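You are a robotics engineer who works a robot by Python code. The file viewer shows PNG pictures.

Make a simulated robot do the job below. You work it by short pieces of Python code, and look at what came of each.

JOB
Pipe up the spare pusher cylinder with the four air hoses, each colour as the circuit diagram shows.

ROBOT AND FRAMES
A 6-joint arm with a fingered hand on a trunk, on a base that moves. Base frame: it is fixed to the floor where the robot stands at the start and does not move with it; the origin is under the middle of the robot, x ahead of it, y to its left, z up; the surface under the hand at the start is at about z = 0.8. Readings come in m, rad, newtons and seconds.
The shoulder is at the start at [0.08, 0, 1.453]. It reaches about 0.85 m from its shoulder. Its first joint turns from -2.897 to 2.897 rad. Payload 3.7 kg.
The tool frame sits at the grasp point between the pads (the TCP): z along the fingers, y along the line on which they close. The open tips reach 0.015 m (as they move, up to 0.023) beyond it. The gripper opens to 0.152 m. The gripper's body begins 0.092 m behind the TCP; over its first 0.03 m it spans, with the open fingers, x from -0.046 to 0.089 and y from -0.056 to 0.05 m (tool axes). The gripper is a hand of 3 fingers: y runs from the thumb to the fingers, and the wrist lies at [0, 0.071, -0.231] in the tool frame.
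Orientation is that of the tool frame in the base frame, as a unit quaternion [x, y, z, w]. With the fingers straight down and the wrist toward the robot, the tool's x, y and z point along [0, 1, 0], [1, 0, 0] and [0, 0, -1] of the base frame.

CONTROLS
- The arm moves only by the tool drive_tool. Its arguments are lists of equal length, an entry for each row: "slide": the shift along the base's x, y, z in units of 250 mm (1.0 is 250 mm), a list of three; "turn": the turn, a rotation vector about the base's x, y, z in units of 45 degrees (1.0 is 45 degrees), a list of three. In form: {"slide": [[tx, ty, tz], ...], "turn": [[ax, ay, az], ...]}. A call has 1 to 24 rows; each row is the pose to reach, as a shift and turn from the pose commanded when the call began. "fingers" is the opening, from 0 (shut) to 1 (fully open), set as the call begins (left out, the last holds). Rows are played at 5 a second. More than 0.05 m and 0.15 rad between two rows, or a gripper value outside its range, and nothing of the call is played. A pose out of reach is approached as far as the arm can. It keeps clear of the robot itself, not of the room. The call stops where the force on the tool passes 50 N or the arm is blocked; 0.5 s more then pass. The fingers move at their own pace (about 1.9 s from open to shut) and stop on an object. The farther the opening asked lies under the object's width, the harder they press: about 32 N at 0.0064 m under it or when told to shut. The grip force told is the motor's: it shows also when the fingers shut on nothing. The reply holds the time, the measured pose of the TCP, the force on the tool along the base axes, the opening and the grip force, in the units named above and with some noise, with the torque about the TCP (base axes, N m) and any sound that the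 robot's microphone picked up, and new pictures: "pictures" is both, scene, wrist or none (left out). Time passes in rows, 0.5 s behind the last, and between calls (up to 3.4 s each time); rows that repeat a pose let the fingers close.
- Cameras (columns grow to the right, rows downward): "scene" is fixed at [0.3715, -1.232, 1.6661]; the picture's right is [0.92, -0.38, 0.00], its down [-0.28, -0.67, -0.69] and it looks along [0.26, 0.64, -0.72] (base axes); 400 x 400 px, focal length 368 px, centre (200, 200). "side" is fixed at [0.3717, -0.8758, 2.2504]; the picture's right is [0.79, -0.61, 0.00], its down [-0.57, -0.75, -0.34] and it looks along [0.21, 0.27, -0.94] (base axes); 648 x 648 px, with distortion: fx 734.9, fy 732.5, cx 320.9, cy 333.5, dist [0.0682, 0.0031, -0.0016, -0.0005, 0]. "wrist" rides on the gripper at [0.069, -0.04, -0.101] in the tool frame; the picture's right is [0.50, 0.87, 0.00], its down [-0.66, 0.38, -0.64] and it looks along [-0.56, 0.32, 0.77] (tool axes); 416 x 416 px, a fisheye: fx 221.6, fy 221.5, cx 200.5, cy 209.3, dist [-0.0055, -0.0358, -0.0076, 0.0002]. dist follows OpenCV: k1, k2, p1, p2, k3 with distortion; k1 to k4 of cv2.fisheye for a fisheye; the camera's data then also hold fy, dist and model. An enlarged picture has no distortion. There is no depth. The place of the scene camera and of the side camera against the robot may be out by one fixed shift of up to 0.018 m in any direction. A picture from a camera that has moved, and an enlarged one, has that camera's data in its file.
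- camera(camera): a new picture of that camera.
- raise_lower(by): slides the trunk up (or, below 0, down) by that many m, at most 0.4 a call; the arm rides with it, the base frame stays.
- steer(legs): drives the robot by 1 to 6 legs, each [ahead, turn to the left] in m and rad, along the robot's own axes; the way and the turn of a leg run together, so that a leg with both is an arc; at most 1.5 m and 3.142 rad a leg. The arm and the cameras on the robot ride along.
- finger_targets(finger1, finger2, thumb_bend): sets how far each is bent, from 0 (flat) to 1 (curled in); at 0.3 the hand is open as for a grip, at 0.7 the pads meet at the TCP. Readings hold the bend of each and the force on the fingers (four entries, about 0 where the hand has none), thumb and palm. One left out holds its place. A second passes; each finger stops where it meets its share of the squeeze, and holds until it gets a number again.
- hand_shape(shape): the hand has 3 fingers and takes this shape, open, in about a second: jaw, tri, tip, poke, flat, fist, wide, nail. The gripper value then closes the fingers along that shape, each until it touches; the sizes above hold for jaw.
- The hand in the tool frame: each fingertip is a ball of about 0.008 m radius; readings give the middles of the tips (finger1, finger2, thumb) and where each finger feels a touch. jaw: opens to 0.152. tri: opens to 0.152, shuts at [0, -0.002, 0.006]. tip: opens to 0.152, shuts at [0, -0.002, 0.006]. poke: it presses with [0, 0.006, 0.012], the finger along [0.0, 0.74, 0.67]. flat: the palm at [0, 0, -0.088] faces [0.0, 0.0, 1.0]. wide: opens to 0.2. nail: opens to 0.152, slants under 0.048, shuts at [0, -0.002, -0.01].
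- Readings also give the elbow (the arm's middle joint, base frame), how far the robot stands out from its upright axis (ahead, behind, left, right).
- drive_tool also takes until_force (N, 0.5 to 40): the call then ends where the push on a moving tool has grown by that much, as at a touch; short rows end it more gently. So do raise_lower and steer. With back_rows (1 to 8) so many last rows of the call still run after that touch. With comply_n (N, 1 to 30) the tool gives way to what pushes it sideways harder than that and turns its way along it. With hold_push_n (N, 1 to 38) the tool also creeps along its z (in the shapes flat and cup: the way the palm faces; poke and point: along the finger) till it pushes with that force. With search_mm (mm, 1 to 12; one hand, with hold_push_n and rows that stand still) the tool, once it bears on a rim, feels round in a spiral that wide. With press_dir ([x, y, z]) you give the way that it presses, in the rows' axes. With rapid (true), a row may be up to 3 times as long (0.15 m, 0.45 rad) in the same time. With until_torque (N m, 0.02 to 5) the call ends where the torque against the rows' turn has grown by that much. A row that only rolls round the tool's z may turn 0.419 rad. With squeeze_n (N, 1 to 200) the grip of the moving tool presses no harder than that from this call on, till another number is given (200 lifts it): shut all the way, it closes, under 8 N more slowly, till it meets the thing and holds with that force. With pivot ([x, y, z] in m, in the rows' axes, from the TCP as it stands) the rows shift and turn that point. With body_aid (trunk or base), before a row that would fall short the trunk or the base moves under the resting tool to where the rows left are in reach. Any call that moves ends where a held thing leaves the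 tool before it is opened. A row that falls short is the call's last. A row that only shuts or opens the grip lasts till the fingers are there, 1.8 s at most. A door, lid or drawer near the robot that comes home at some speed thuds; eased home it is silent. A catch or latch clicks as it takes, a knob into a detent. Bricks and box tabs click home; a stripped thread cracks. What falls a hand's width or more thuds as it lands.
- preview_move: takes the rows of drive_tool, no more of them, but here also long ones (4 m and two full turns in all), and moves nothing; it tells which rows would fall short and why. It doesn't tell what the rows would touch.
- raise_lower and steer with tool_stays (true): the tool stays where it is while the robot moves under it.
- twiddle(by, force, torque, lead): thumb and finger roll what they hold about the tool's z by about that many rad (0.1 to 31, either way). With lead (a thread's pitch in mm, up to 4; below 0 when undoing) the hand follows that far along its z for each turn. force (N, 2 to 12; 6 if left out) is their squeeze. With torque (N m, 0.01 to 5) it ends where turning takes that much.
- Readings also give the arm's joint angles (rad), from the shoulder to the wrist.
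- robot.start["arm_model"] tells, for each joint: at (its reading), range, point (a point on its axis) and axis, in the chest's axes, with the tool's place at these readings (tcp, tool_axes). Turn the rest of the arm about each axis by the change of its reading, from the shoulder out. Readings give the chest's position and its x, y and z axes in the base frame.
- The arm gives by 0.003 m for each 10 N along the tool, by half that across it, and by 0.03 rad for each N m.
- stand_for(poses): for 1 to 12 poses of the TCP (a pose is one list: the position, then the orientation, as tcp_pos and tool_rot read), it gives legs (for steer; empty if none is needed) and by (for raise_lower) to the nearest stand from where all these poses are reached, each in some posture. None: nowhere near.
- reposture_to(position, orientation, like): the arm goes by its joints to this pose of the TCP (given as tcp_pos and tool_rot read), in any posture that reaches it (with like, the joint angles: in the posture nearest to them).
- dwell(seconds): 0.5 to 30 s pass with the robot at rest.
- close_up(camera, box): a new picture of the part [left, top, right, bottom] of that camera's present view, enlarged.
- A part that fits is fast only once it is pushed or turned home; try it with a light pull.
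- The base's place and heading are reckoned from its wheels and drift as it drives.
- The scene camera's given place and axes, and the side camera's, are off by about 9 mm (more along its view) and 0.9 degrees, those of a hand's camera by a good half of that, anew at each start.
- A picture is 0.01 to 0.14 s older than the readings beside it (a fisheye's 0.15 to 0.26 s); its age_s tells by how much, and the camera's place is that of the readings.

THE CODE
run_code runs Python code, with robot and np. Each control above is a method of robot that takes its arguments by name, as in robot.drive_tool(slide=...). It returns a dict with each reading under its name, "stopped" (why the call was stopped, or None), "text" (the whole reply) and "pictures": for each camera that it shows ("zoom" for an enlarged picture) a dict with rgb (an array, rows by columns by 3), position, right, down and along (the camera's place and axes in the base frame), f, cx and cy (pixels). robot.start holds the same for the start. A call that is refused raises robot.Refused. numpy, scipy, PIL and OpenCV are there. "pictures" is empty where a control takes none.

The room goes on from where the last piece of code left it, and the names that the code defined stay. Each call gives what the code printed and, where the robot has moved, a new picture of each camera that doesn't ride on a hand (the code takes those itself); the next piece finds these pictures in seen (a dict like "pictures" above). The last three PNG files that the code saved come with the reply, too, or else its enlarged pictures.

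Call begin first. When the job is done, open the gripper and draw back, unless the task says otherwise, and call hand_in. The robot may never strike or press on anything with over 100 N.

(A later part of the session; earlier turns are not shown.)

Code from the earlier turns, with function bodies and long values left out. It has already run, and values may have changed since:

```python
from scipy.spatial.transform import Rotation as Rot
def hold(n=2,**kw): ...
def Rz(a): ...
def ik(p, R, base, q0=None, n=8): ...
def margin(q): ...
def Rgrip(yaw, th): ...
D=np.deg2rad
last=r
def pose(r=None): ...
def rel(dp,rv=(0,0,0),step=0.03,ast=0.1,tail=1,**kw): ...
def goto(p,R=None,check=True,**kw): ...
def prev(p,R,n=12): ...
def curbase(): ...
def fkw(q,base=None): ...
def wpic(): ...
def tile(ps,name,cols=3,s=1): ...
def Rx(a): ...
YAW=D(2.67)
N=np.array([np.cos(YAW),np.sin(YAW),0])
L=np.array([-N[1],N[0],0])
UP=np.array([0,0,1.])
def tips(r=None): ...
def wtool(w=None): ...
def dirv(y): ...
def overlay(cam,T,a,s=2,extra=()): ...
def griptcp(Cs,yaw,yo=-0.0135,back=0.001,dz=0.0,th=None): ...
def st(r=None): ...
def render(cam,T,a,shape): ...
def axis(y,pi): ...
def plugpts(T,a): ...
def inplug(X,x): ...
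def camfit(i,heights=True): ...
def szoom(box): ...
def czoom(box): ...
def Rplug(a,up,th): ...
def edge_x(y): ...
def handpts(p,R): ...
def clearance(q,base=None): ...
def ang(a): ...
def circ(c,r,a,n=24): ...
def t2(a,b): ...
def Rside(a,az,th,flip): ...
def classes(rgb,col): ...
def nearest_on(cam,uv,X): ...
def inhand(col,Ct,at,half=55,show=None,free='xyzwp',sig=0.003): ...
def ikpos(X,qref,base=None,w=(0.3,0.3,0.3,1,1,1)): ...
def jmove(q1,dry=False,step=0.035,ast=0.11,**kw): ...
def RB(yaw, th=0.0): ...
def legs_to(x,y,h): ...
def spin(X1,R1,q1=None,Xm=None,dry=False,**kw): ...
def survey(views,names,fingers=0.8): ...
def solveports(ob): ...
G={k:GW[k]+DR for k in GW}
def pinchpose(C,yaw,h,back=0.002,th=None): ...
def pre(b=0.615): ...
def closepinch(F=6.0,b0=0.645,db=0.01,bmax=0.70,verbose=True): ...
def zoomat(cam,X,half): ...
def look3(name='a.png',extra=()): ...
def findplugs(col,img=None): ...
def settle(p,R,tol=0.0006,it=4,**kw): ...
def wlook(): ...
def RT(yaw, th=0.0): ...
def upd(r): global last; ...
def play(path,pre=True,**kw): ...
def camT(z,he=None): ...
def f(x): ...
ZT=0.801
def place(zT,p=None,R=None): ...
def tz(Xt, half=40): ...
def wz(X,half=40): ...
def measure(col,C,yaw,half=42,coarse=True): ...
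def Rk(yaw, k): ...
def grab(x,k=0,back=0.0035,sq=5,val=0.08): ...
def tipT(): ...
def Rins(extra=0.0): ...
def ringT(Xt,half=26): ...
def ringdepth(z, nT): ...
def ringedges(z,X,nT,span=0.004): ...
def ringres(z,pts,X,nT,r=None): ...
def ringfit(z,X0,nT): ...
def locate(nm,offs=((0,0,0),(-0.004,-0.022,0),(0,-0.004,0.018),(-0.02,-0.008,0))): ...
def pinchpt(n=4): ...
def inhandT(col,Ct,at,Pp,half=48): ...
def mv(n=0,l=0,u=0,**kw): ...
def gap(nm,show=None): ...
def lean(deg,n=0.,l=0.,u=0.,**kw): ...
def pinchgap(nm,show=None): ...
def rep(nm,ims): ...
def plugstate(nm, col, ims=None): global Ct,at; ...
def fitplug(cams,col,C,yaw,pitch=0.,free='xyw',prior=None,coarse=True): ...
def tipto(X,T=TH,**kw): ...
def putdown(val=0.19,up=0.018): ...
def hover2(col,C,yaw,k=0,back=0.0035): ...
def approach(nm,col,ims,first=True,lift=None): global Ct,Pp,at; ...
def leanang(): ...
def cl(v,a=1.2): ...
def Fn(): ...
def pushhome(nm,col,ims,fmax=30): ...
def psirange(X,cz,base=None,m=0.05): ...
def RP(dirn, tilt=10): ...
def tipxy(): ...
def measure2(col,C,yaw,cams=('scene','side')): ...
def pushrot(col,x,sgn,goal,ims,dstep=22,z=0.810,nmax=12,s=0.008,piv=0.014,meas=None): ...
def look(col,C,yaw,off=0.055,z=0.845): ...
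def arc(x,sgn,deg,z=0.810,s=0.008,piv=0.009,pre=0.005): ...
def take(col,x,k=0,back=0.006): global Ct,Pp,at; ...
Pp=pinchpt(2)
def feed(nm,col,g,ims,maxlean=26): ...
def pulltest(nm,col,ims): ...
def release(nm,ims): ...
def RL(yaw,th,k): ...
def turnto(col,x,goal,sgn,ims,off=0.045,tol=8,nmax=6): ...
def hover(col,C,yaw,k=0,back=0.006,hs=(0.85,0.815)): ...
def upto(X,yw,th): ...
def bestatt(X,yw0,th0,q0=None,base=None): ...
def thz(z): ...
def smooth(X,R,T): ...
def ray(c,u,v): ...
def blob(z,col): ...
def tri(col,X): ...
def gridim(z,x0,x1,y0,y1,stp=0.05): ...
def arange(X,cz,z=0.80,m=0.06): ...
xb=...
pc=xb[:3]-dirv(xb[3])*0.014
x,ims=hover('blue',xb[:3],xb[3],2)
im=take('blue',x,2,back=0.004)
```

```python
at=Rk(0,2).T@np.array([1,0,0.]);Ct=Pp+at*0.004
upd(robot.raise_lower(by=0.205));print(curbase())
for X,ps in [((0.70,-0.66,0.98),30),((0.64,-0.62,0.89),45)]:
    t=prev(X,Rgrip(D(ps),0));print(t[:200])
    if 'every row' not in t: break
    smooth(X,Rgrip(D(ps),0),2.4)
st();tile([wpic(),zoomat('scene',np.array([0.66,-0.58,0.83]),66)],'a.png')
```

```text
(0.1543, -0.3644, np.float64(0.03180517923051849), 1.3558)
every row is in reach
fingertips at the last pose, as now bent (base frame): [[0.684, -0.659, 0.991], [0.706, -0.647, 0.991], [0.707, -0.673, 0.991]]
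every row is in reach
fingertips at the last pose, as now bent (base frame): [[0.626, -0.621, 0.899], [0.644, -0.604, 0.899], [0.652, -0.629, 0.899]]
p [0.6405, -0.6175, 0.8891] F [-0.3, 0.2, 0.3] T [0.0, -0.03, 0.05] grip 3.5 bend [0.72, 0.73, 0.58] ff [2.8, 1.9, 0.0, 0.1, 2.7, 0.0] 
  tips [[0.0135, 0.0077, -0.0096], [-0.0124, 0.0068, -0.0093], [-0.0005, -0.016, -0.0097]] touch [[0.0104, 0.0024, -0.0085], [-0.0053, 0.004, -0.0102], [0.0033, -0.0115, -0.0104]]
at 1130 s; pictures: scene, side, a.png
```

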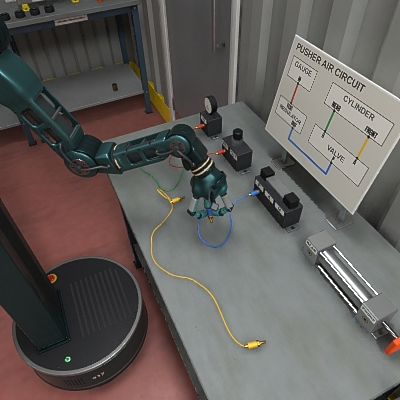

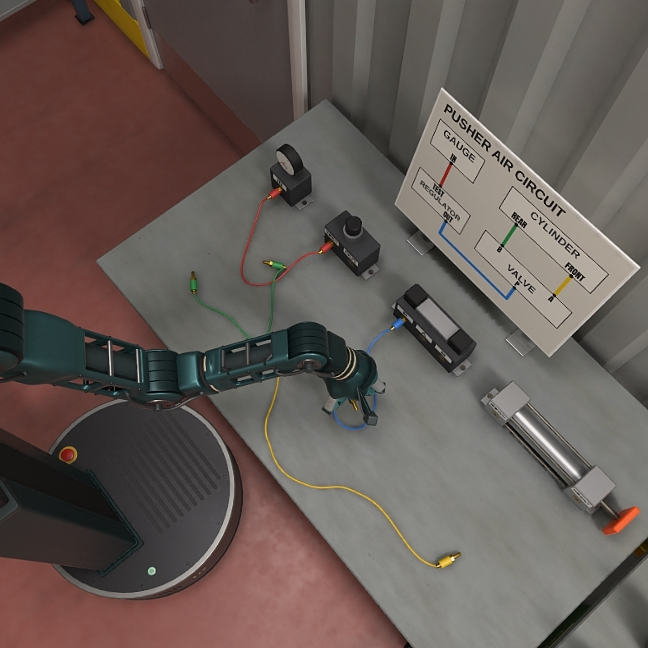

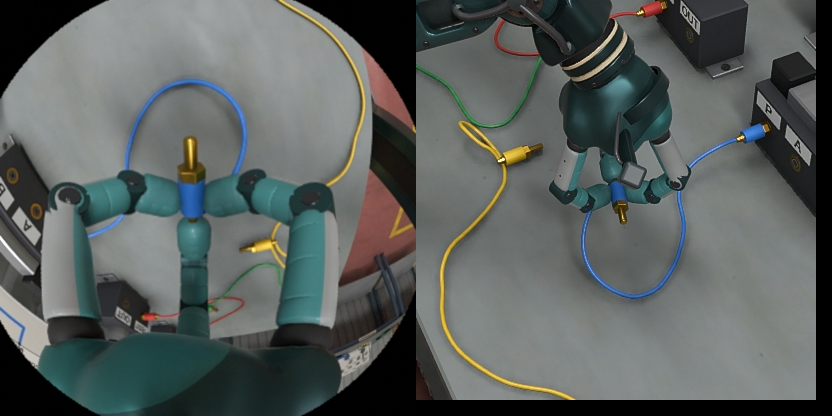

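```python
smooth([0.63,-0.56,0.835],Rgrip(D(30),0),2)
upd(robot.raise_lower(by=0.11));print(curbase(),last['tcp_pos'],last['joint angles'])
X1=np.array([0.635,-0.55,0.935])
s=ik(X1,Rgrip(D(-195),0),curbase(),q0=[0.6,0.3,0,1.6,0.7,-1.8,1.9],n=3);print([(q.round(2),margin(q)) for q in s])
qB=s[0];spin(X1,None,q1=qB,dry=True)
q0=np.array(last['joint angles'])
for t in np.linspace(0,1,9):
    q=ikpos(X1,q0*(1-t)+qB*t);p,R,_=fkw(q);print(q.round(2),'lean',round(np.rad2deg(np.arccos(-R[2,2]))),np.rad2deg(ang(R@at)).round())
```

```text
(0.1534, -0.3629, np.float64(0.03180517923051849), 1.4653) [0.6315, -0.56, 0.942] [0.396, 0.267, 0.0, 1.546, -0.435, -1.264, -2.452]
[(array([ 0.62,  0.52,  0.  ,  1.11,  0.68, -1.83,  1.35]), np.float64(0.18171310387677475))]
spin n 56 clear [0.099 0.258] max x 0.741 margin 0.18
[ 0.38  0.29  0.    1.49 -0.43 -1.26 -2.45] lean 2 [-118.    0.]
[ 0.51  0.24  0.    1.56 -0.3  -1.34 -1.98] lean 21 [-149.  -20.]
[ 0.6   0.17  0.    1.6  -0.16 -1.42 -1.51] lean 37 [176. -34.]
[ 0.65  0.11  0.    1.63 -0.02 -1.49 -1.03] lean 48 [137. -33.]
[ 0.65  0.07  0.    1.65  0.12 -1.57 -0.56] lean 52 [107. -22.]
[ 0.62  0.08  0.    1.66  0.27 -1.64 -0.08] lean 49 [83. -8.]
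[ 0.61  0.13  0.    1.63  0.41 -1.72  0.4 ] lean 40 [62.  4.]
[ 0.6   0.26  0.    1.51  0.55 -1.8   0.89] lean 24 [38.  9.]
code166:8: RuntimeWarning: invalid value encountered in arccos
  q=ikpos(X1,q0*(1-t)+qB*t);p,R,_=fkw(q);print(q.round(2),'lean',round(np.rad2deg(np.arccos(-R[2,2]))),np.rad2deg(ang(R@at)).round())
Traceback (most recent call last):
  File "code166", line 8, in <module>
    q=ikpos(X1,q0*(1-t)+qB*t);p,R,_=fkw(q);print(q.round(2),'lean',round(np.rad2deg(np.arccos(-R[2,2]))),np.rad2deg(ang(R@at)).round())
                                                                   ~~~~~^^^^^^^^^^^^^^^^^^^^^^^^^^^^^^^^
ValueError: cannot convert float NaN to integer
at 1134 s; pictures: scene, side
```

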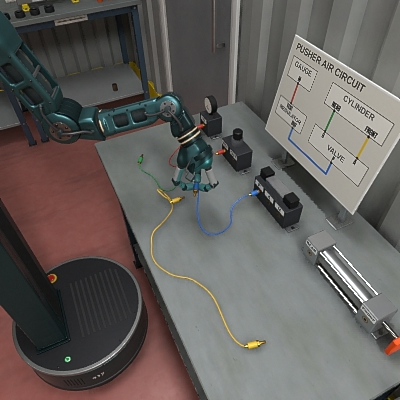

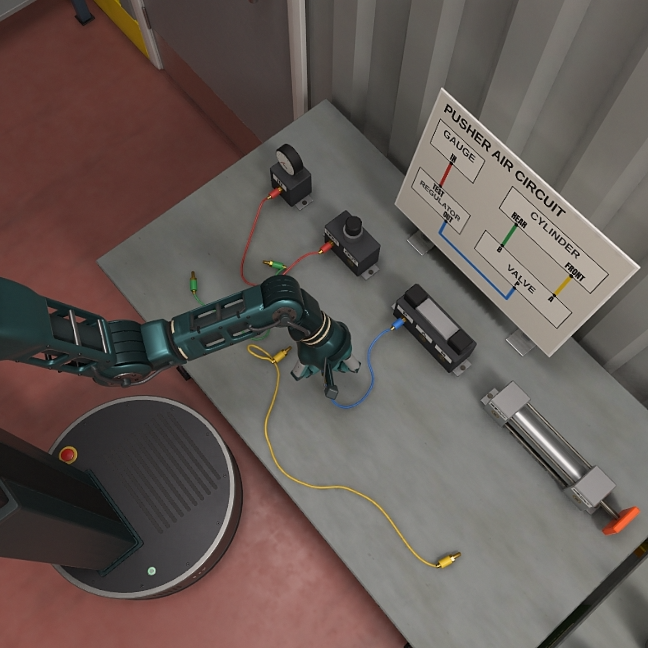

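```python
def turnpath(X,ps0,ps1,thmax=None,stepdeg=5):
    X=np.array(X,float);b=curbase();az=np.arctan2(X[1]-b[1],X[0]-b[0]);ax=np.cross(dirv(az),UP)
    for tm in ([thmax] if thmax is not None else (0,6,12,18,24,30,38)):
        q=np.array(last['joint angles']);path=[];mm=9;pss=np.linspace(ps0,ps1,int(abs(ps1-ps0)/stepdeg)+2)[1:]
        for ps in pss:
            t=(ps-ps0)/(ps1-ps0);R=Rot.from_rotvec(ax*D(tm)*min(1,np.sin(np.pi*t)*1.25)).as_matrix()@Rgrip(D(ps),0)
            s=ik(X,R,b,q0=q,n=1)
            if not s or np.abs(s[0]-q).max()>0.5 or s[0][3]<0.2: mm=-1;break
            q=s[0];mm=min(mm,margin(q));path.append((X,R))
        if mm>0.09: print('lean',tm,'margin',round(mm,2),q.round(2));return path
    print('no path');return None
pth=turnpath(pose()[0],30,-195)
if pth: r=play(pth);st()
tile([wpic(),zoomat('scene',np.array([0.66,-0.58,0.85]),66)],'a.png')
```

```text
no path
at 1134 s; pictures: a.png
```

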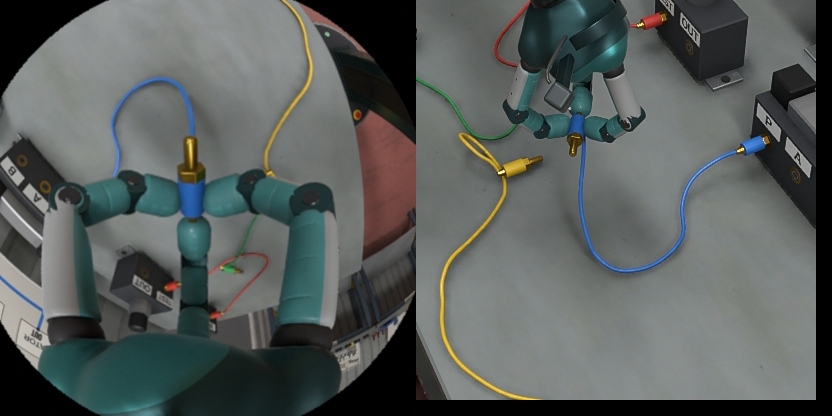

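```python
r=spin(X1,None,q1=qB);st()
tile([wpic(),zoomat('scene',np.array([0.66,-0.58,0.85]),66)],'a.png')
```

```text
spin n 56 clear [0.099 0.258] max x 0.741 margin 0.18
p [0.6352, -0.5506, 0.9346] F [-0.5, -0.8, -0.3] T [0.01, 0.01, 0.0] grip 3.4 bend [0.72, 0.73, 0.58] ff [2.8, 1.4, 0.0, 0.0, 2.7, 0.1] 
  tips [[0.0135, 0.0077, -0.0096], [-0.0124, 0.0068, -0.0093], [-0.0005, -0.016, -0.0097]] touch [[0.0104, 0.0024, -0.0087], [-0.0062, 0.0039, -0.0106], [0.003, -0.0111, -0.0103]]
at 1147 s; pictures: scene, side, a.png
```

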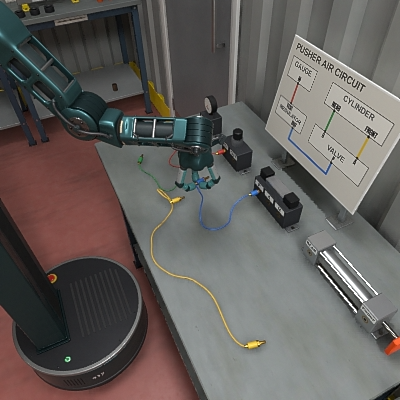

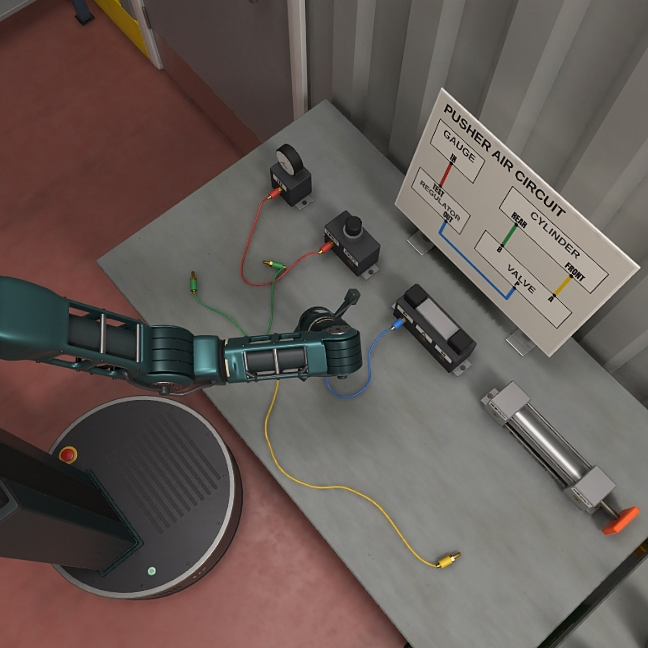

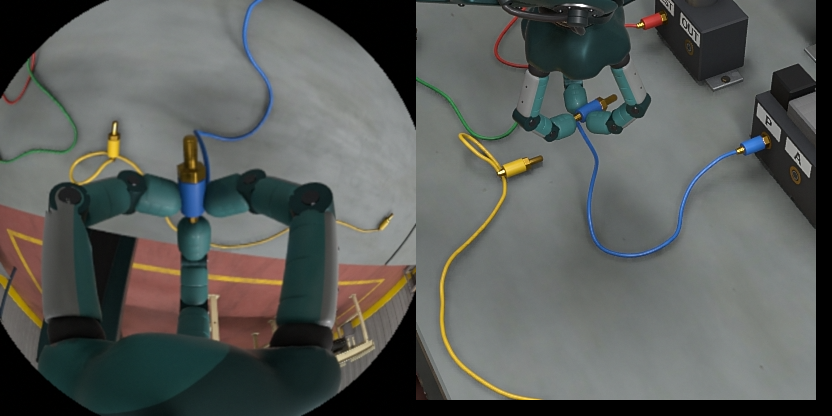

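```python
X2=np.array([0.70,-0.465,0.80]);Rb=Rgrip(D(-196),0)
for cz in (1.30,1.33,1.36):
    b=list(curbase());b[3]=cz
    print(cz,[[(q.round(2).tolist(),round(margin(q),2)) for q in ik([X2[0],X2[1],z],Rb,b,q0=last['joint angles'],n=1)] for z in (0.795,0.85,0.90)])
t=prev([0.69,-0.475,0.955],Rb);print(t[:150])
if 'every row' in t:
    smooth([0.69,-0.475,0.955],Rb,2)
    upd(robot.raise_lower(by=-0.13));print(curbase(),last['tcp_pos'])
    smooth([0.70,-0.465,0.82],Rb,1.2)
tile([wpic(),zoomat('scene',np.array([0.68,-0.52,0.83]),50)],'a.png')
```

```text
1.3 [[([0.4, 0.57, 0.0, 1.1, 0.7, -1.71, 1.57], np.float64(0.3))], [([0.4, 0.59, 0.0, 1.29, 0.73, -1.86, 1.7], np.float64(0.15))], [([0.4, 0.63, 0.0, 1.41, 0.77, -1.98, 1.82], np.float64(0.03))]]
1.33 [[([0.4, 0.59, 0.0, 0.97, 0.7, -1.62, 1.49], np.float64(0.39))], [([0.4, 0.58, 0.0, 1.19, 0.71, -1.78, 1.63], np.float64(0.23))], [([0.4, 0.6, 0.0, 1.34, 0.75, -1.91, 1.75], np.float64(0.1))]]
1.36 [[([0.4, 0.62, 0.0, 0.79, 0.7, -1.5, 1.4], np.float64(0.5))], [([0.4, 0.58, 0.0, 1.08, 0.7, -1.69, 1.56], np.float64(0.31))], [([0.4, 0.58, 0.0, 1.26, 0.72, -1.83, 1.68], np.float64(0.17))]]
every row is in reach
fingertips at the last pose, as now bent (base frame): [[0.7, -0.486, 0.965], [0.677, -0.478, 0.965], [0.694, -0.459, 0.965]]
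(0.1536, -0.3636, np.float64(0.03180517923051849), 1.3368) [0.6911, -0.4748, 0.8277]
at 1153 s; pictures: scene, side, a.png
```

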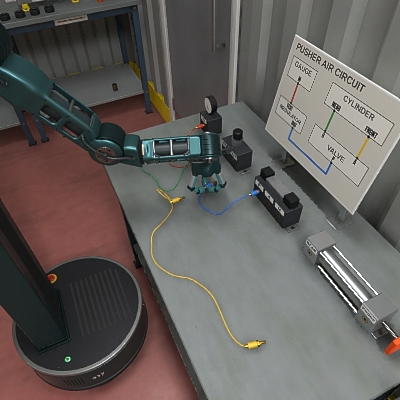

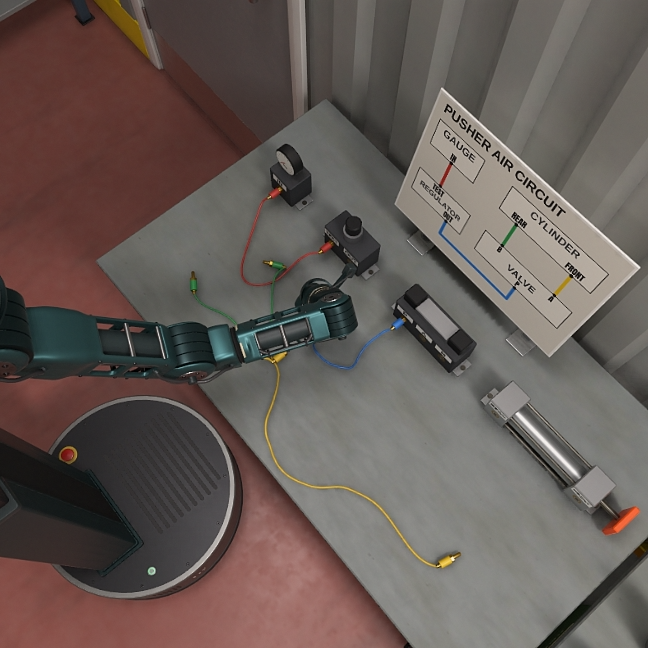

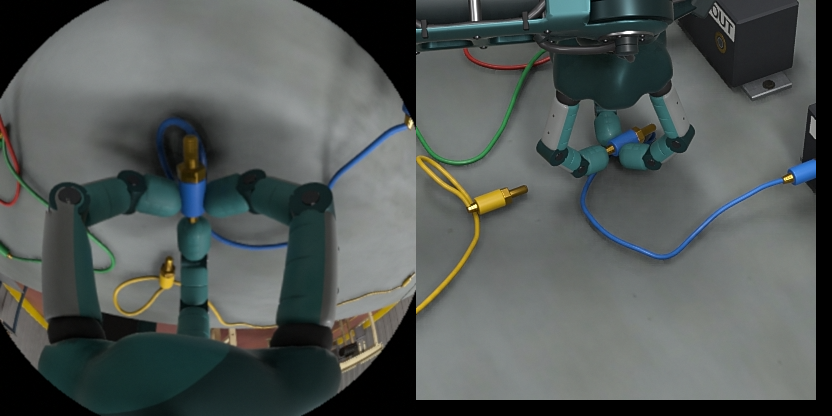

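```python
way=[((0.68,-0.49,0.93),10,14),((0.62,-0.55,1.0),5,32),((0.54,-0.56,0.95),5,32),((0.56,-0.52,0.895),10,24),((0.64,-0.49,0.845),14,12),((0.71,-0.47,0.82),14,0)]
q0=np.array(last['joint angles']);okk=True
for X,yw,th in way:
    s=ik(X,RL(D(yw),D(th),2),curbase(),q0=q0,n=1)
    print(X,[(q.round(2).tolist(),round(margin(q),2),clearance(q)) for q in s])
    if s: q0=s[0]
    else: okk=False
if okk:
    ims=[]
    for X,yw,th in way:
        t=prev(X,RL(D(yw),D(th),2))
        if 'every row' not in t: print(t);break
        smooth(X,RL(D(yw),D(th),2),2);ims.append(zoomat('scene',np.array([0.66,-0.53,0.85]),60))
    tile(ims,'a.png')
```

```text
(0.68, -0.49, 0.93) [([0.54, 0.44, 0.0, 1.66, 0.9, -1.88, 1.72], np.float64(0.13), (np.float64(0.114), np.float64(0.172)))]
(0.62, -0.55, 1.0) [([0.86, 0.32, 0.0, 2.0, 1.21, -1.93, 1.7], np.float64(0.08), (np.float64(0.17), np.float64(0.173)))]
(0.54, -0.56, 0.95) []
(0.56, -0.52, 0.895) [([0.88, 0.11, 0.0, 1.94, 1.08, -1.99, 1.44], np.float64(0.02), (np.float64(0.072), np.float64(0.175)))]
(0.64, -0.49, 0.845) [([0.58, 0.31, 0.0, 1.54, 0.85, -1.83, 1.48], np.float64(0.18), (np.float64(0.029), np.float64(0.159)))]
(0.71, -0.47, 0.82) [([0.4, 0.62, 0.0, 0.97, 0.7, -1.65, 1.52], np.float64(0.36), (np.float64(0.004), np.float64(0.175)))]
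at 1153 s; pictures: none, as the robot has not moved
```

```python
upd(robot.raise_lower(by=0.07));print(curbase())
way=[((0.68,-0.49,0.94),8,12),((0.63,-0.55,1.0),0,28),((0.55,-0.56,0.945),-5,22),((0.56,-0.52,0.895),2,16),((0.64,-0.49,0.845),12,8),((0.71,-0.47,0.82),14,0)]
q0=np.array(last['joint angles']);okk=True
for X,yw,th in way:
    s=ik(X,RL(D(yw),D(th),2),curbase(),q0=q0,n=1)
    print(X,[(q.round(2).tolist(),round(margin(q),2),clearance(q)) for q in s])
    if s: q0=s[0]
    else: okk=False
if okk:
    ims=[]
    for X,yw,th in way:
        t=prev(X,RL(D(yw),D(th),2))
        if 'every row' not in t: print(t);break
        smooth(X,RL(D(yw),D(th),2),2);ims.append(zoomat('scene',np.array([0.66,-0.53,0.85]),60))
    tile(ims,'a.png')
```

```text
(0.154, -0.3645, np.float64(0.03180517923051849), 1.4063)
(0.68, -0.49, 0.94) [([0.52, 0.4, 0.0, 1.51, 0.83, -1.75, 1.62], np.float64(0.26), (np.float64(0.124), np.float64(0.234)))]
(0.63, -0.55, 1.0) [([0.8, 0.24, 0.0, 1.87, 1.05, -1.78, 1.58], np.float64(0.23), (np.float64(0.174), np.float64(0.231)))]
(0.55, -0.56, 0.945) [([0.95, 0.08, 0.0, 1.92, 0.99, -1.83, 1.5], np.float64(0.18), (np.float64(0.124), np.float64(0.238)))]
(0.56, -0.52, 0.895) [([0.8, 0.07, 0.0, 1.78, 0.89, -1.79, 1.44], np.float64(0.22), (np.float64(0.079), np.float64(0.219)))]
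(0.64, -0.49, 0.845) [([0.55, 0.33, 0.0, 1.27, 0.78, -1.65, 1.37], np.float64(0.36), (np.float64(0.029), np.float64(0.192)))]
(0.71, -0.47, 0.82) [([0.4, 0.77, 0.0, 0.41, 0.72, -1.32, 1.24], np.float64(0.37), (np.float64(0.004), np.float64(0.175)))]
at 1169 s; pictures: scene, side, a.png
```

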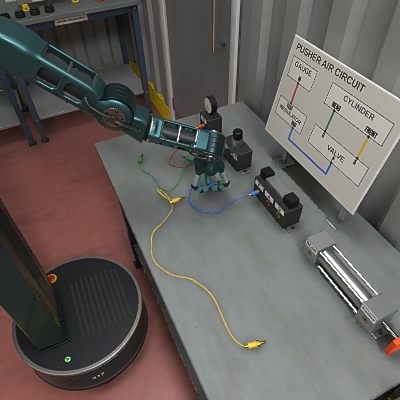

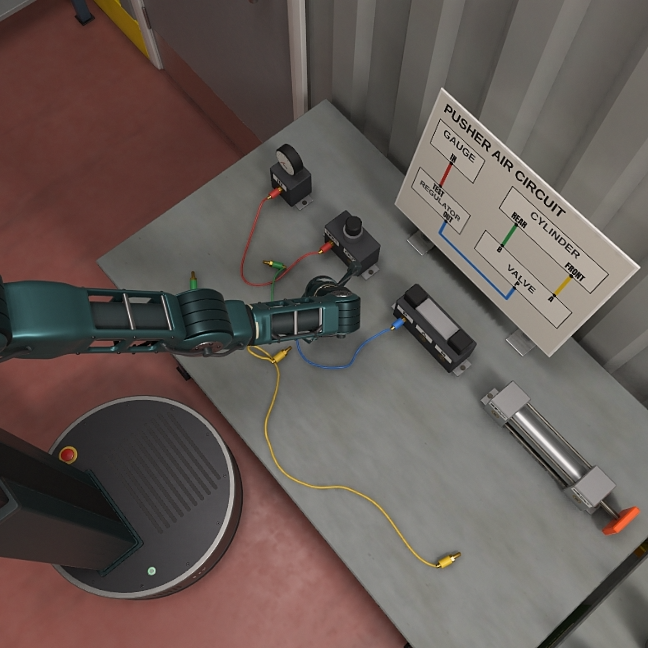

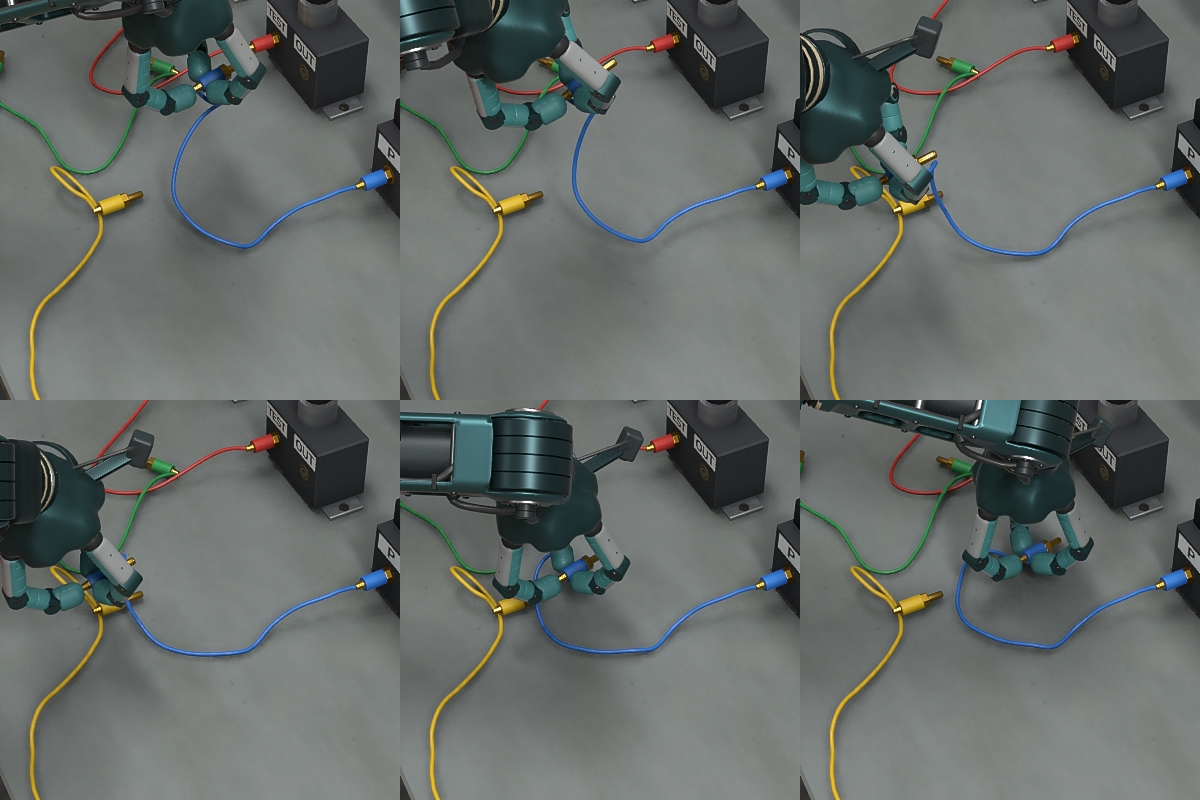

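```python
upd(robot.raise_lower(by=-0.05,tool_stays=True))
C,yw=putdown(up=0.03)
xb,im=measure('blue',C,yw,half=46);print(xb,np.rad2deg(xb[3]));ims=[im,wpic()]
goto([0.68,-0.48,0.89],None,check=False,tail=1)
upd(robot.raise_lower(by=0.05));print(curbase(),last['tcp_pos'])
X1=np.array([0.68,-0.48,0.93]);qA=ik(X1,RB(xb[3]),curbase(),q0=[0.3,0.4,0,1.5,-0.45,-1.4,-2.4],n=1);print(qA)
spin(X1,None,q1=qA[0],dry=True)
tile(ims,'a.png')
```

```text
STOPPED: stopped in row 4: the force on the tool changed by as much as was asked; the commanded pos
[ 0.7221 -0.4697  0.8086  0.3726  0.    ] 21.345839976672522
(0.1554, -0.3639, np.float64(0.03180517923051849), 1.4092) [0.6809, -0.479, 0.9386]
[array([ 0.221 ,  0.3195,  0.    ,  1.6303, -0.3144, -1.3235, -2.6781])]
spin n 62 clear [0.091 0.219] max x 0.785 margin 0.32
at 1179 s; pictures: scene, side, a.png
```

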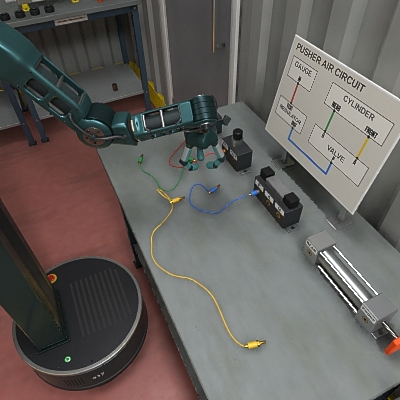

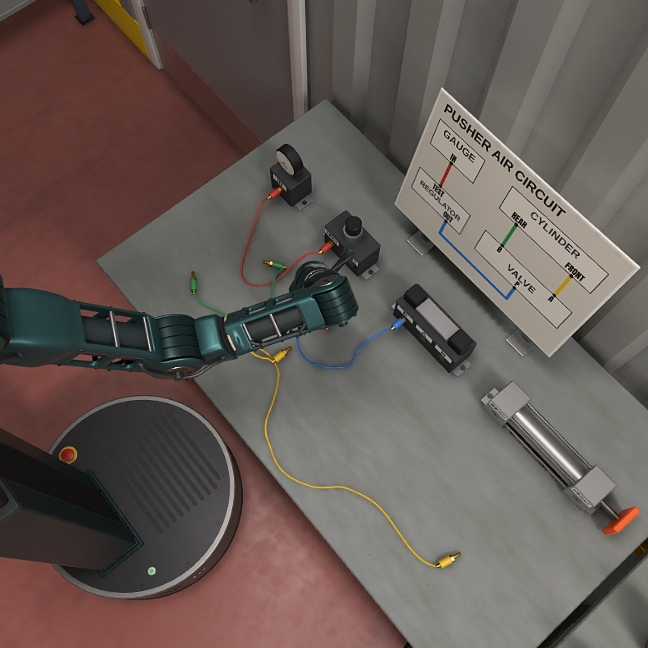

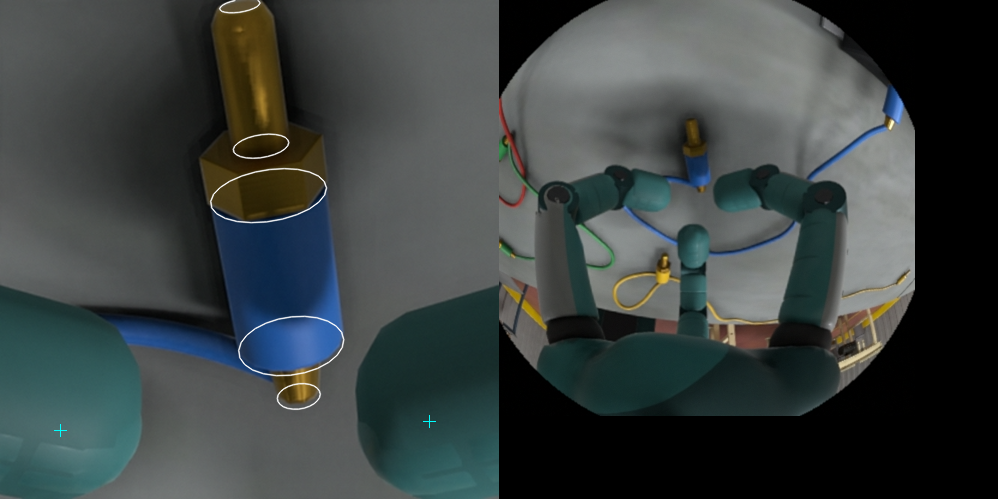

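```python
r=spin(X1,None,q1=qA[0])
upd(robot.raise_lower(by=-0.06));upd(robot.raise_lower(by=-0.06,tool_stays=True));print(curbase(),last['tcp_pos'])
x,ims=hover('blue',xb[:3],xb[3],0,back=0.005)
tile(ims+[wpic()],'a.png',cols=3)
```

```text
spin n 62 clear [0.091 0.219] max x 0.785 margin 0.32
(0.1543, -0.3661, np.float64(0.03180517923051849), 1.2919) [0.6802, -0.479, 0.8696]
[ 0.7219 -0.4703  0.8086  0.3641  0.    ] 20.9
[ 0.7206 -0.4726  0.8086  0.3739  0.    ] 21.4
at 1199 s; pictures: scene, side, a.png
```

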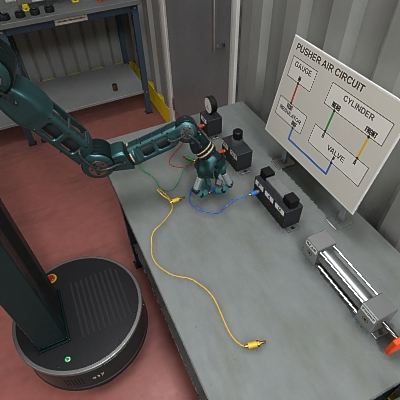

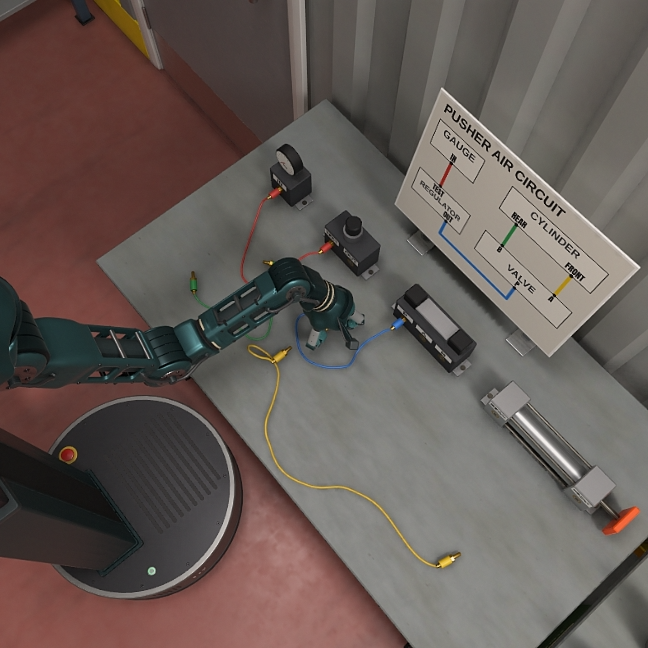

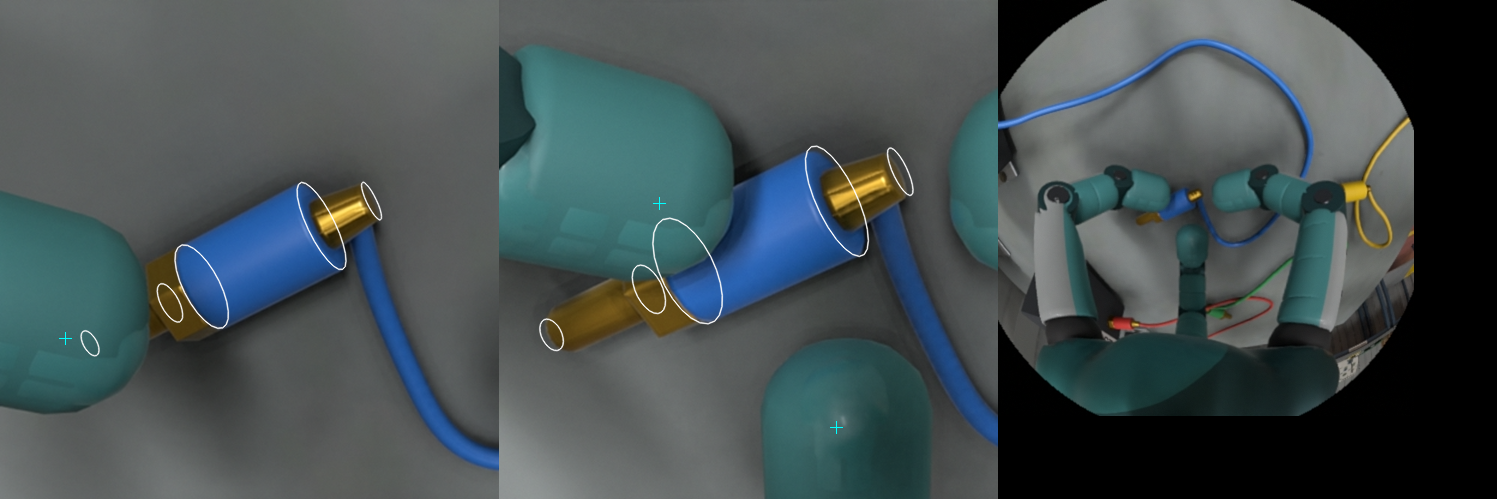

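```python
im=take('blue',x,0,back=0.006)
ROLL=0.
def LAX(): return Rot.from_rotvec(N*D(ROLL)).apply(np.cross(N,UP))
def Rins(extra=0.):
    R=RB(YAW);a=R@at;y,pi_=ang(a)
    R=Rz(YAW-y)@R;R=Rot.from_rotvec(np.cross(N,UP)*(-pi_+extra)).as_matrix()@R
    return Rot.from_rotvec(N*D(ROLL)).as_matrix()@R
def lean(deg,n=0.,l=0.,u=0.,**kw):
    p,R=pose();return rel((n*N+l*L+u*UP)*1e-3,LAX()*D(deg),step=0.001,ast=0.025,tail=3,pivot=(R@Pp).tolist(),**kw)
def leanang():
    p,R=pose();return np.rad2deg(np.arcsin(R[:,2]@N))
def reachcheck(nm,base=None):
    Ri=Rins()
    for th,dn in ((0,-0.04),(0,0.005),(15,0.008),(28,0.018)):
        R=Rot.from_rotvec(LAX()*D(th)).as_matrix()@Ri;P=G[nm]+N*(dn-0.04)-R@Pp
        s=ik(P,R,base or curbase(),q0=[0.1,0.6,0,1.3,-0.5,-1.3,-2.2],n=1);print(th,[(q.round(2).tolist(),round(margin(q),2)) for q in s],'low',round(handpts(P,R)[:,2].min()-ZT,3))
ROLL=10.;reachcheck('OUT')
tile([im,wpic()],'a.png',cols=3)
```

```text
STOPPED: stopped in row 6: the force on the tool changed by as much as was asked; the commanded pos
p [0.7081, -0.4773, 0.8004] F [1.2, 0.6, 0.6] T [0.0, 0.01, -0.03] grip 0.2 bend [0.68, 0.69, 0.54] ff [0.1, 0.1, 0.1, 0.1, 0.0, 0.0] 
  tips [[0.0202, 0.0112, -0.0093], [-0.0185, 0.0111, -0.0099], [0.0006, -0.0217, -0.0099]] touch None
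p [0.708, -0.479, 0.7997] F [0.58, 0.99, 3.23] T [0.03, 0.02, 0.0] grip 5.2 bend [0.74, 0.72, 0.58] ff [0.8, 3.4, 0.1, 0.0, 4.5, 0.1] 
  tips [[0.0099, 0.0065, -0.012], [-0.0139, 0.0084, -0.0109], [-0.0001, -0.0171, -0.0111]] touch [[0.0057, 0.0022, -0.0089], [-0.0111, 0.0013, -0.0055], [-0.0027, -0.01, -0.0089]]
p [0.7076, -0.4781, 0.8077] F [0.4, -0.2, -0.3] T [-0.02, -0.05, 0.0] grip 3.4 bend [0.74, 0.72, 0.58] ff [0.3, 3.0, 0.0, 0.0, 2.7, 0.0] 
  tips [[0.01, 0.006, -0.0109], [-0.0138, 0.0086, -0.0099], [-0.0005, -0.0151, -0.0102]] touch [[0.0052, 0.0024, -0.008], [-0.0114, 0.0009, -0.0058], [-0.0024, -0.0093, -0.0069]]
p [0.7073, -0.4768, 0.8295] F [0.3, 0.7, 0.0] T [0.01, 0.01, 0.0] grip 4.7 bend [0.74, 0.72, 0.58] ff [0.7, 3.6, 0.0, 0.0, 3.5, 0.0] 
  tips [[0.0089, 0.0054, -0.0117], [-0.0138, 0.0086, -0.0099], [-0.0005, -0.0151, -0.0102]] touch [[0.0043, 0.0015, -0.0084], [-0.0106, 0.0007, -0.005], [-0.003, -0.0096, -0.0077]]
pinch at s=38.6 mm, off-axis [ 0.16 -0.44  0.15]
in hand [9.6548 0.1739]
0 [([0.06, 0.6, 0.0, 1.27, -0.46, -1.58, -2.06], np.float64(0.42))] low 0.02
0 [([0.05, 0.77, 0.0, 0.94, -0.46, -1.45, -1.98], np.float64(0.56))] low 0.02
15 [([0.06, 0.56, 0.0, 1.28, -0.47, -1.35, -1.88], np.float64(0.65))] low 0.019
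28 [([0.05, 0.44, 0.0, 1.41, -0.52, -1.18, -1.73], np.float64(0.83))] low 0.01
at 1208 s; pictures: scene, side, a.png
```

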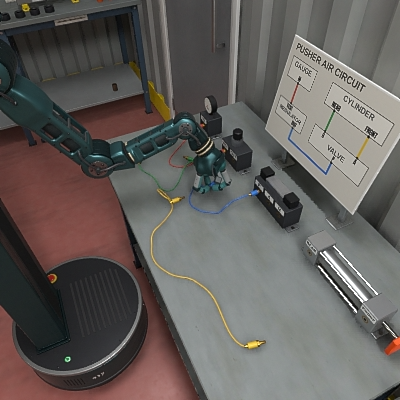

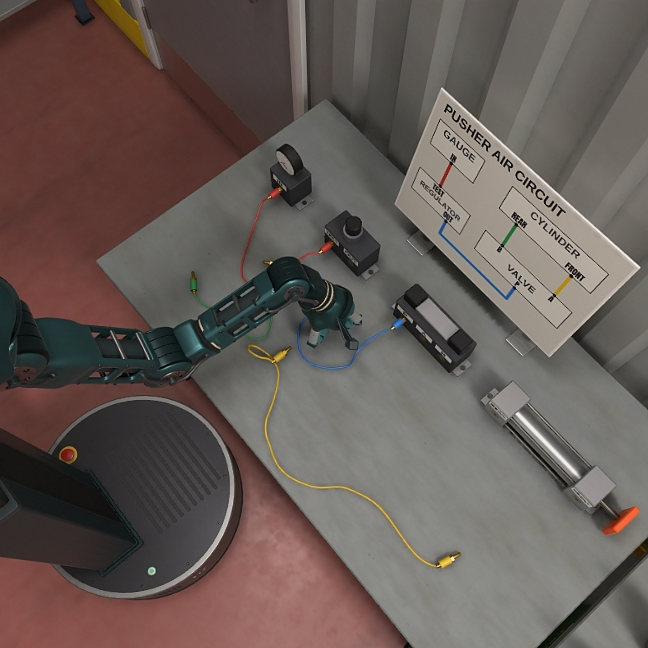

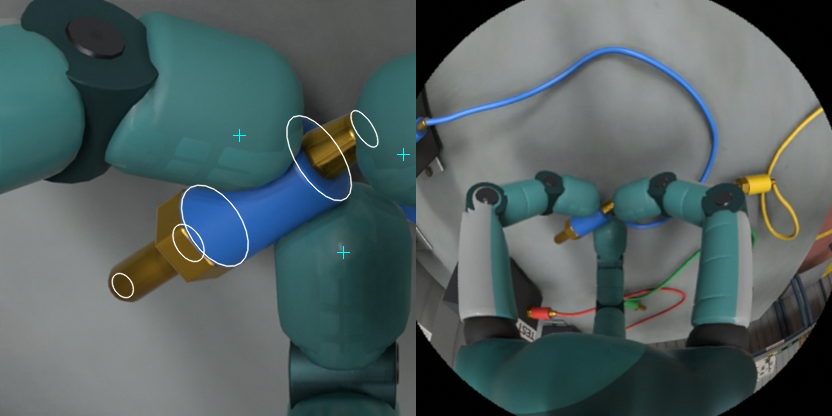

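```python
goto([0.725,-0.465,0.825],RB(D(-5)),check=False,step=0.008,ast=0.05,tail=1)
C,yw=putdown(up=0.03)
x,ims=hover('blue',C,yw,0,hs=(0.835,0.815))
tile(ims+[wpic(),zoomat('scene',x[:3],33)],'a.png',cols=2)
```

```text
STOPPED: stopped in row 4: the force on the tool changed by as much as was asked; the commanded pos
[ 0.7438 -0.467   0.8086  0.3121  0.    ] 17.9
[ 0.7437 -0.4684  0.8086  0.3209  0.    ] 18.4
at 1221 s; pictures: scene, side, a.png
```

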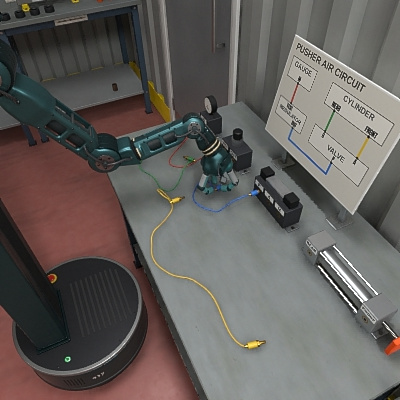

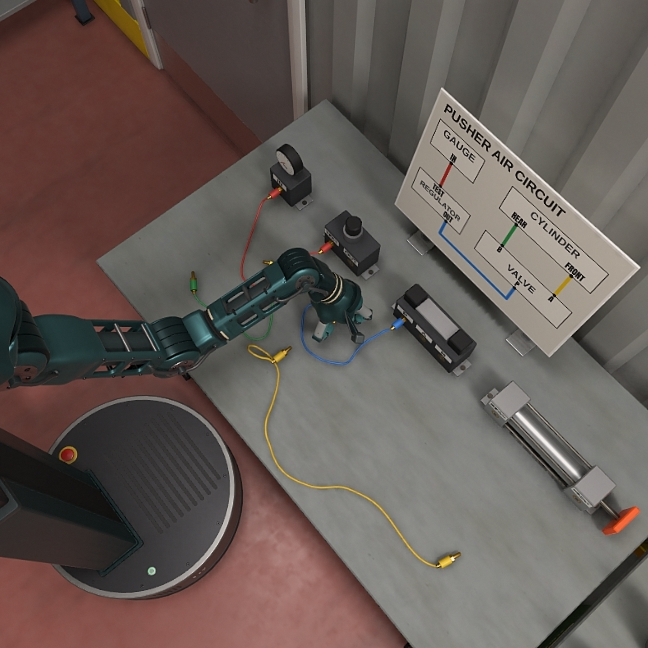

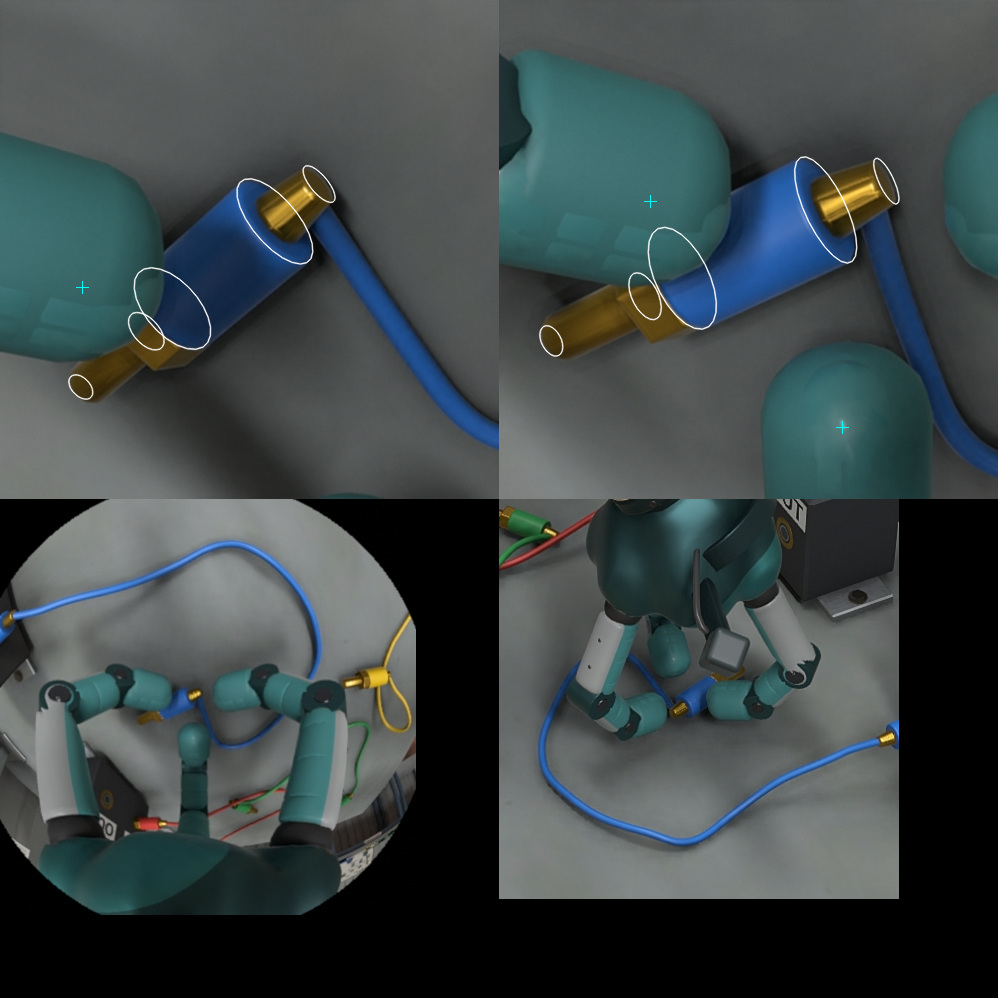

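```python
def grab(x,k=0,back=0.006,sq=5,val=0.08):
    pt=x[:3]-dirv(x[3])*(back+0.0078);pt[2]=0.805
    goto(pt,Rk(x[3],k),check=False,tail=1,step=0.004)
    r=rel((0,0,-0.011),step=0.002,until_force=1.5,tail=0)
    r=upd(hold(3,hold_push_n=3));st();print('tilt',np.rad2deg(pose()[1][:2,2]).round(1))
    r=upd(hold(7,fingers=val,squeeze_n=sq,hold_push_n=3));st()
    r=rel((0,0,0.008),step=0.004)
    if not r['stopped']: r=rel((0,0,0.022),step=0.006);st()
    return r
im=take('blue',x,0,back=0.006)
tile([im,wpic()],'a.png',cols=3)
```

```text
STOPPED: stopped in row 5: the force on the tool changed by as much as was asked; the commanded pos
p [0.7308, -0.4709, 0.7981] F [0.14, -0.2, 1.18] T [0.01, 0.01, -0.01] grip 0.0 bend [0.69, 0.69, 0.54] ff [0.6, 0.0, 0.0, 0.0, 0.0, 0.1] 
  tips [[0.0193, 0.0117, -0.0098], [-0.0194, 0.0102, -0.011], [0.0011, -0.023, -0.01]] touch [[0.0185, 0.0108, -0.0004], None, None]
tilt [0.1 0. ]
p [0.7304, -0.4725, 0.7963] F [0.14, -0.19, 2.31] T [0.0, 0.0, -0.02] grip 4.9 bend [0.73, 0.72, 0.58] ff [3.1, 3.0, 0.0, 0.1, 6.1, 0.1] 
  tips [[0.0111, 0.0071, -0.0108], [-0.0123, 0.0078, -0.0105], [0.0005, -0.0161, -0.0114]] touch [[0.0068, 0.0041, -0.0097], [-0.0108, 0.0022, -0.0118], [-0.002, -0.0118, -0.0081]]
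p [0.7307, -0.4737, 0.8268] F [0.0, 0.1, -0.2] T [-0.01, -0.03, -0.03] grip 3.8 bend [0.73, 0.72, 0.58] ff [2.0, 2.2, 0.0, 0.1, 3.3, 0.0] 
  tips [[0.0111, 0.0071, -0.0108], [-0.0123, 0.0078, -0.0105], [0.0, -0.0163, -0.0101]] touch [[0.005, 0.0034, -0.01], [-0.0112, 0.0015, -0.0109], [-0.003, -0.0098, -0.0097]]
pinch at s=36.1 mm, off-axis [-0.34  0.73 -0.78]
in hand [ 7.4321 -2.6084]
at 1229 s; pictures: scene, side, a.png
```

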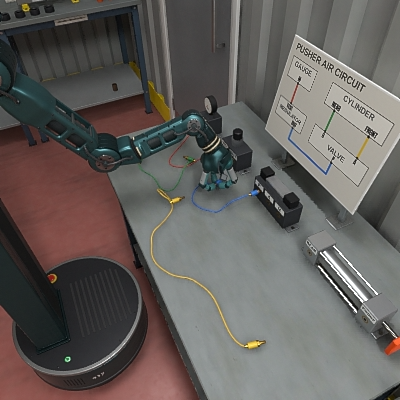

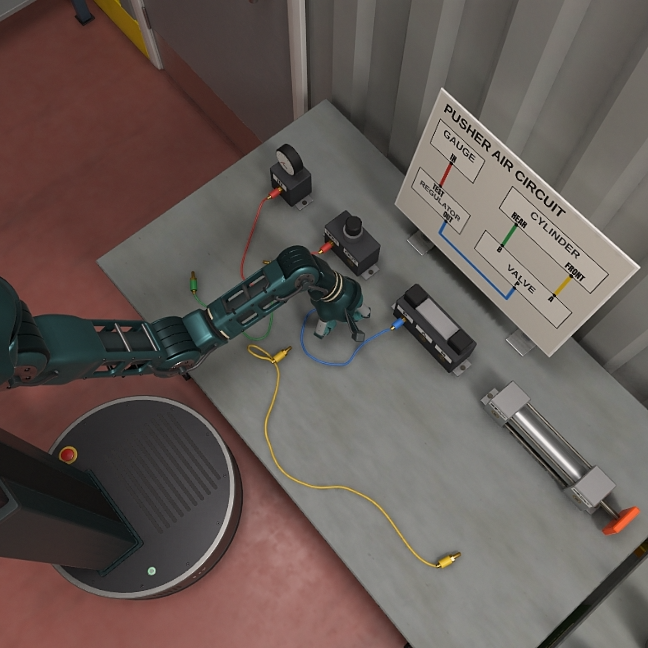

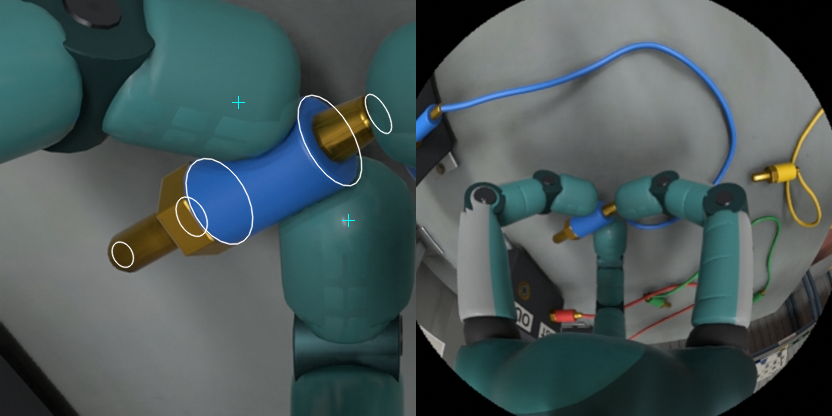

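```python
goto([0.735,-0.465,0.825],RB(D(-38)),check=False,step=0.008,ast=0.05,tail=1)
C,yw=putdown(up=0.03)
x,ims=hover('blue',C,yw,0,hs=(0.835,0.815),back=0.007)
tile(ims+[wpic(),zoomat('scene',x[:3],33)],'a.png',cols=2)
```

```text
STOPPED: stopped in row 4: the force on the tool changed by as much as was asked; the commanded pos
[ 0.7445 -0.4712  0.8086 -0.4632  0.    ] -26.5
[ 0.7437 -0.472   0.8086 -0.4524  0.    ] -25.9
at 1244 s; pictures: scene, side, a.png
```

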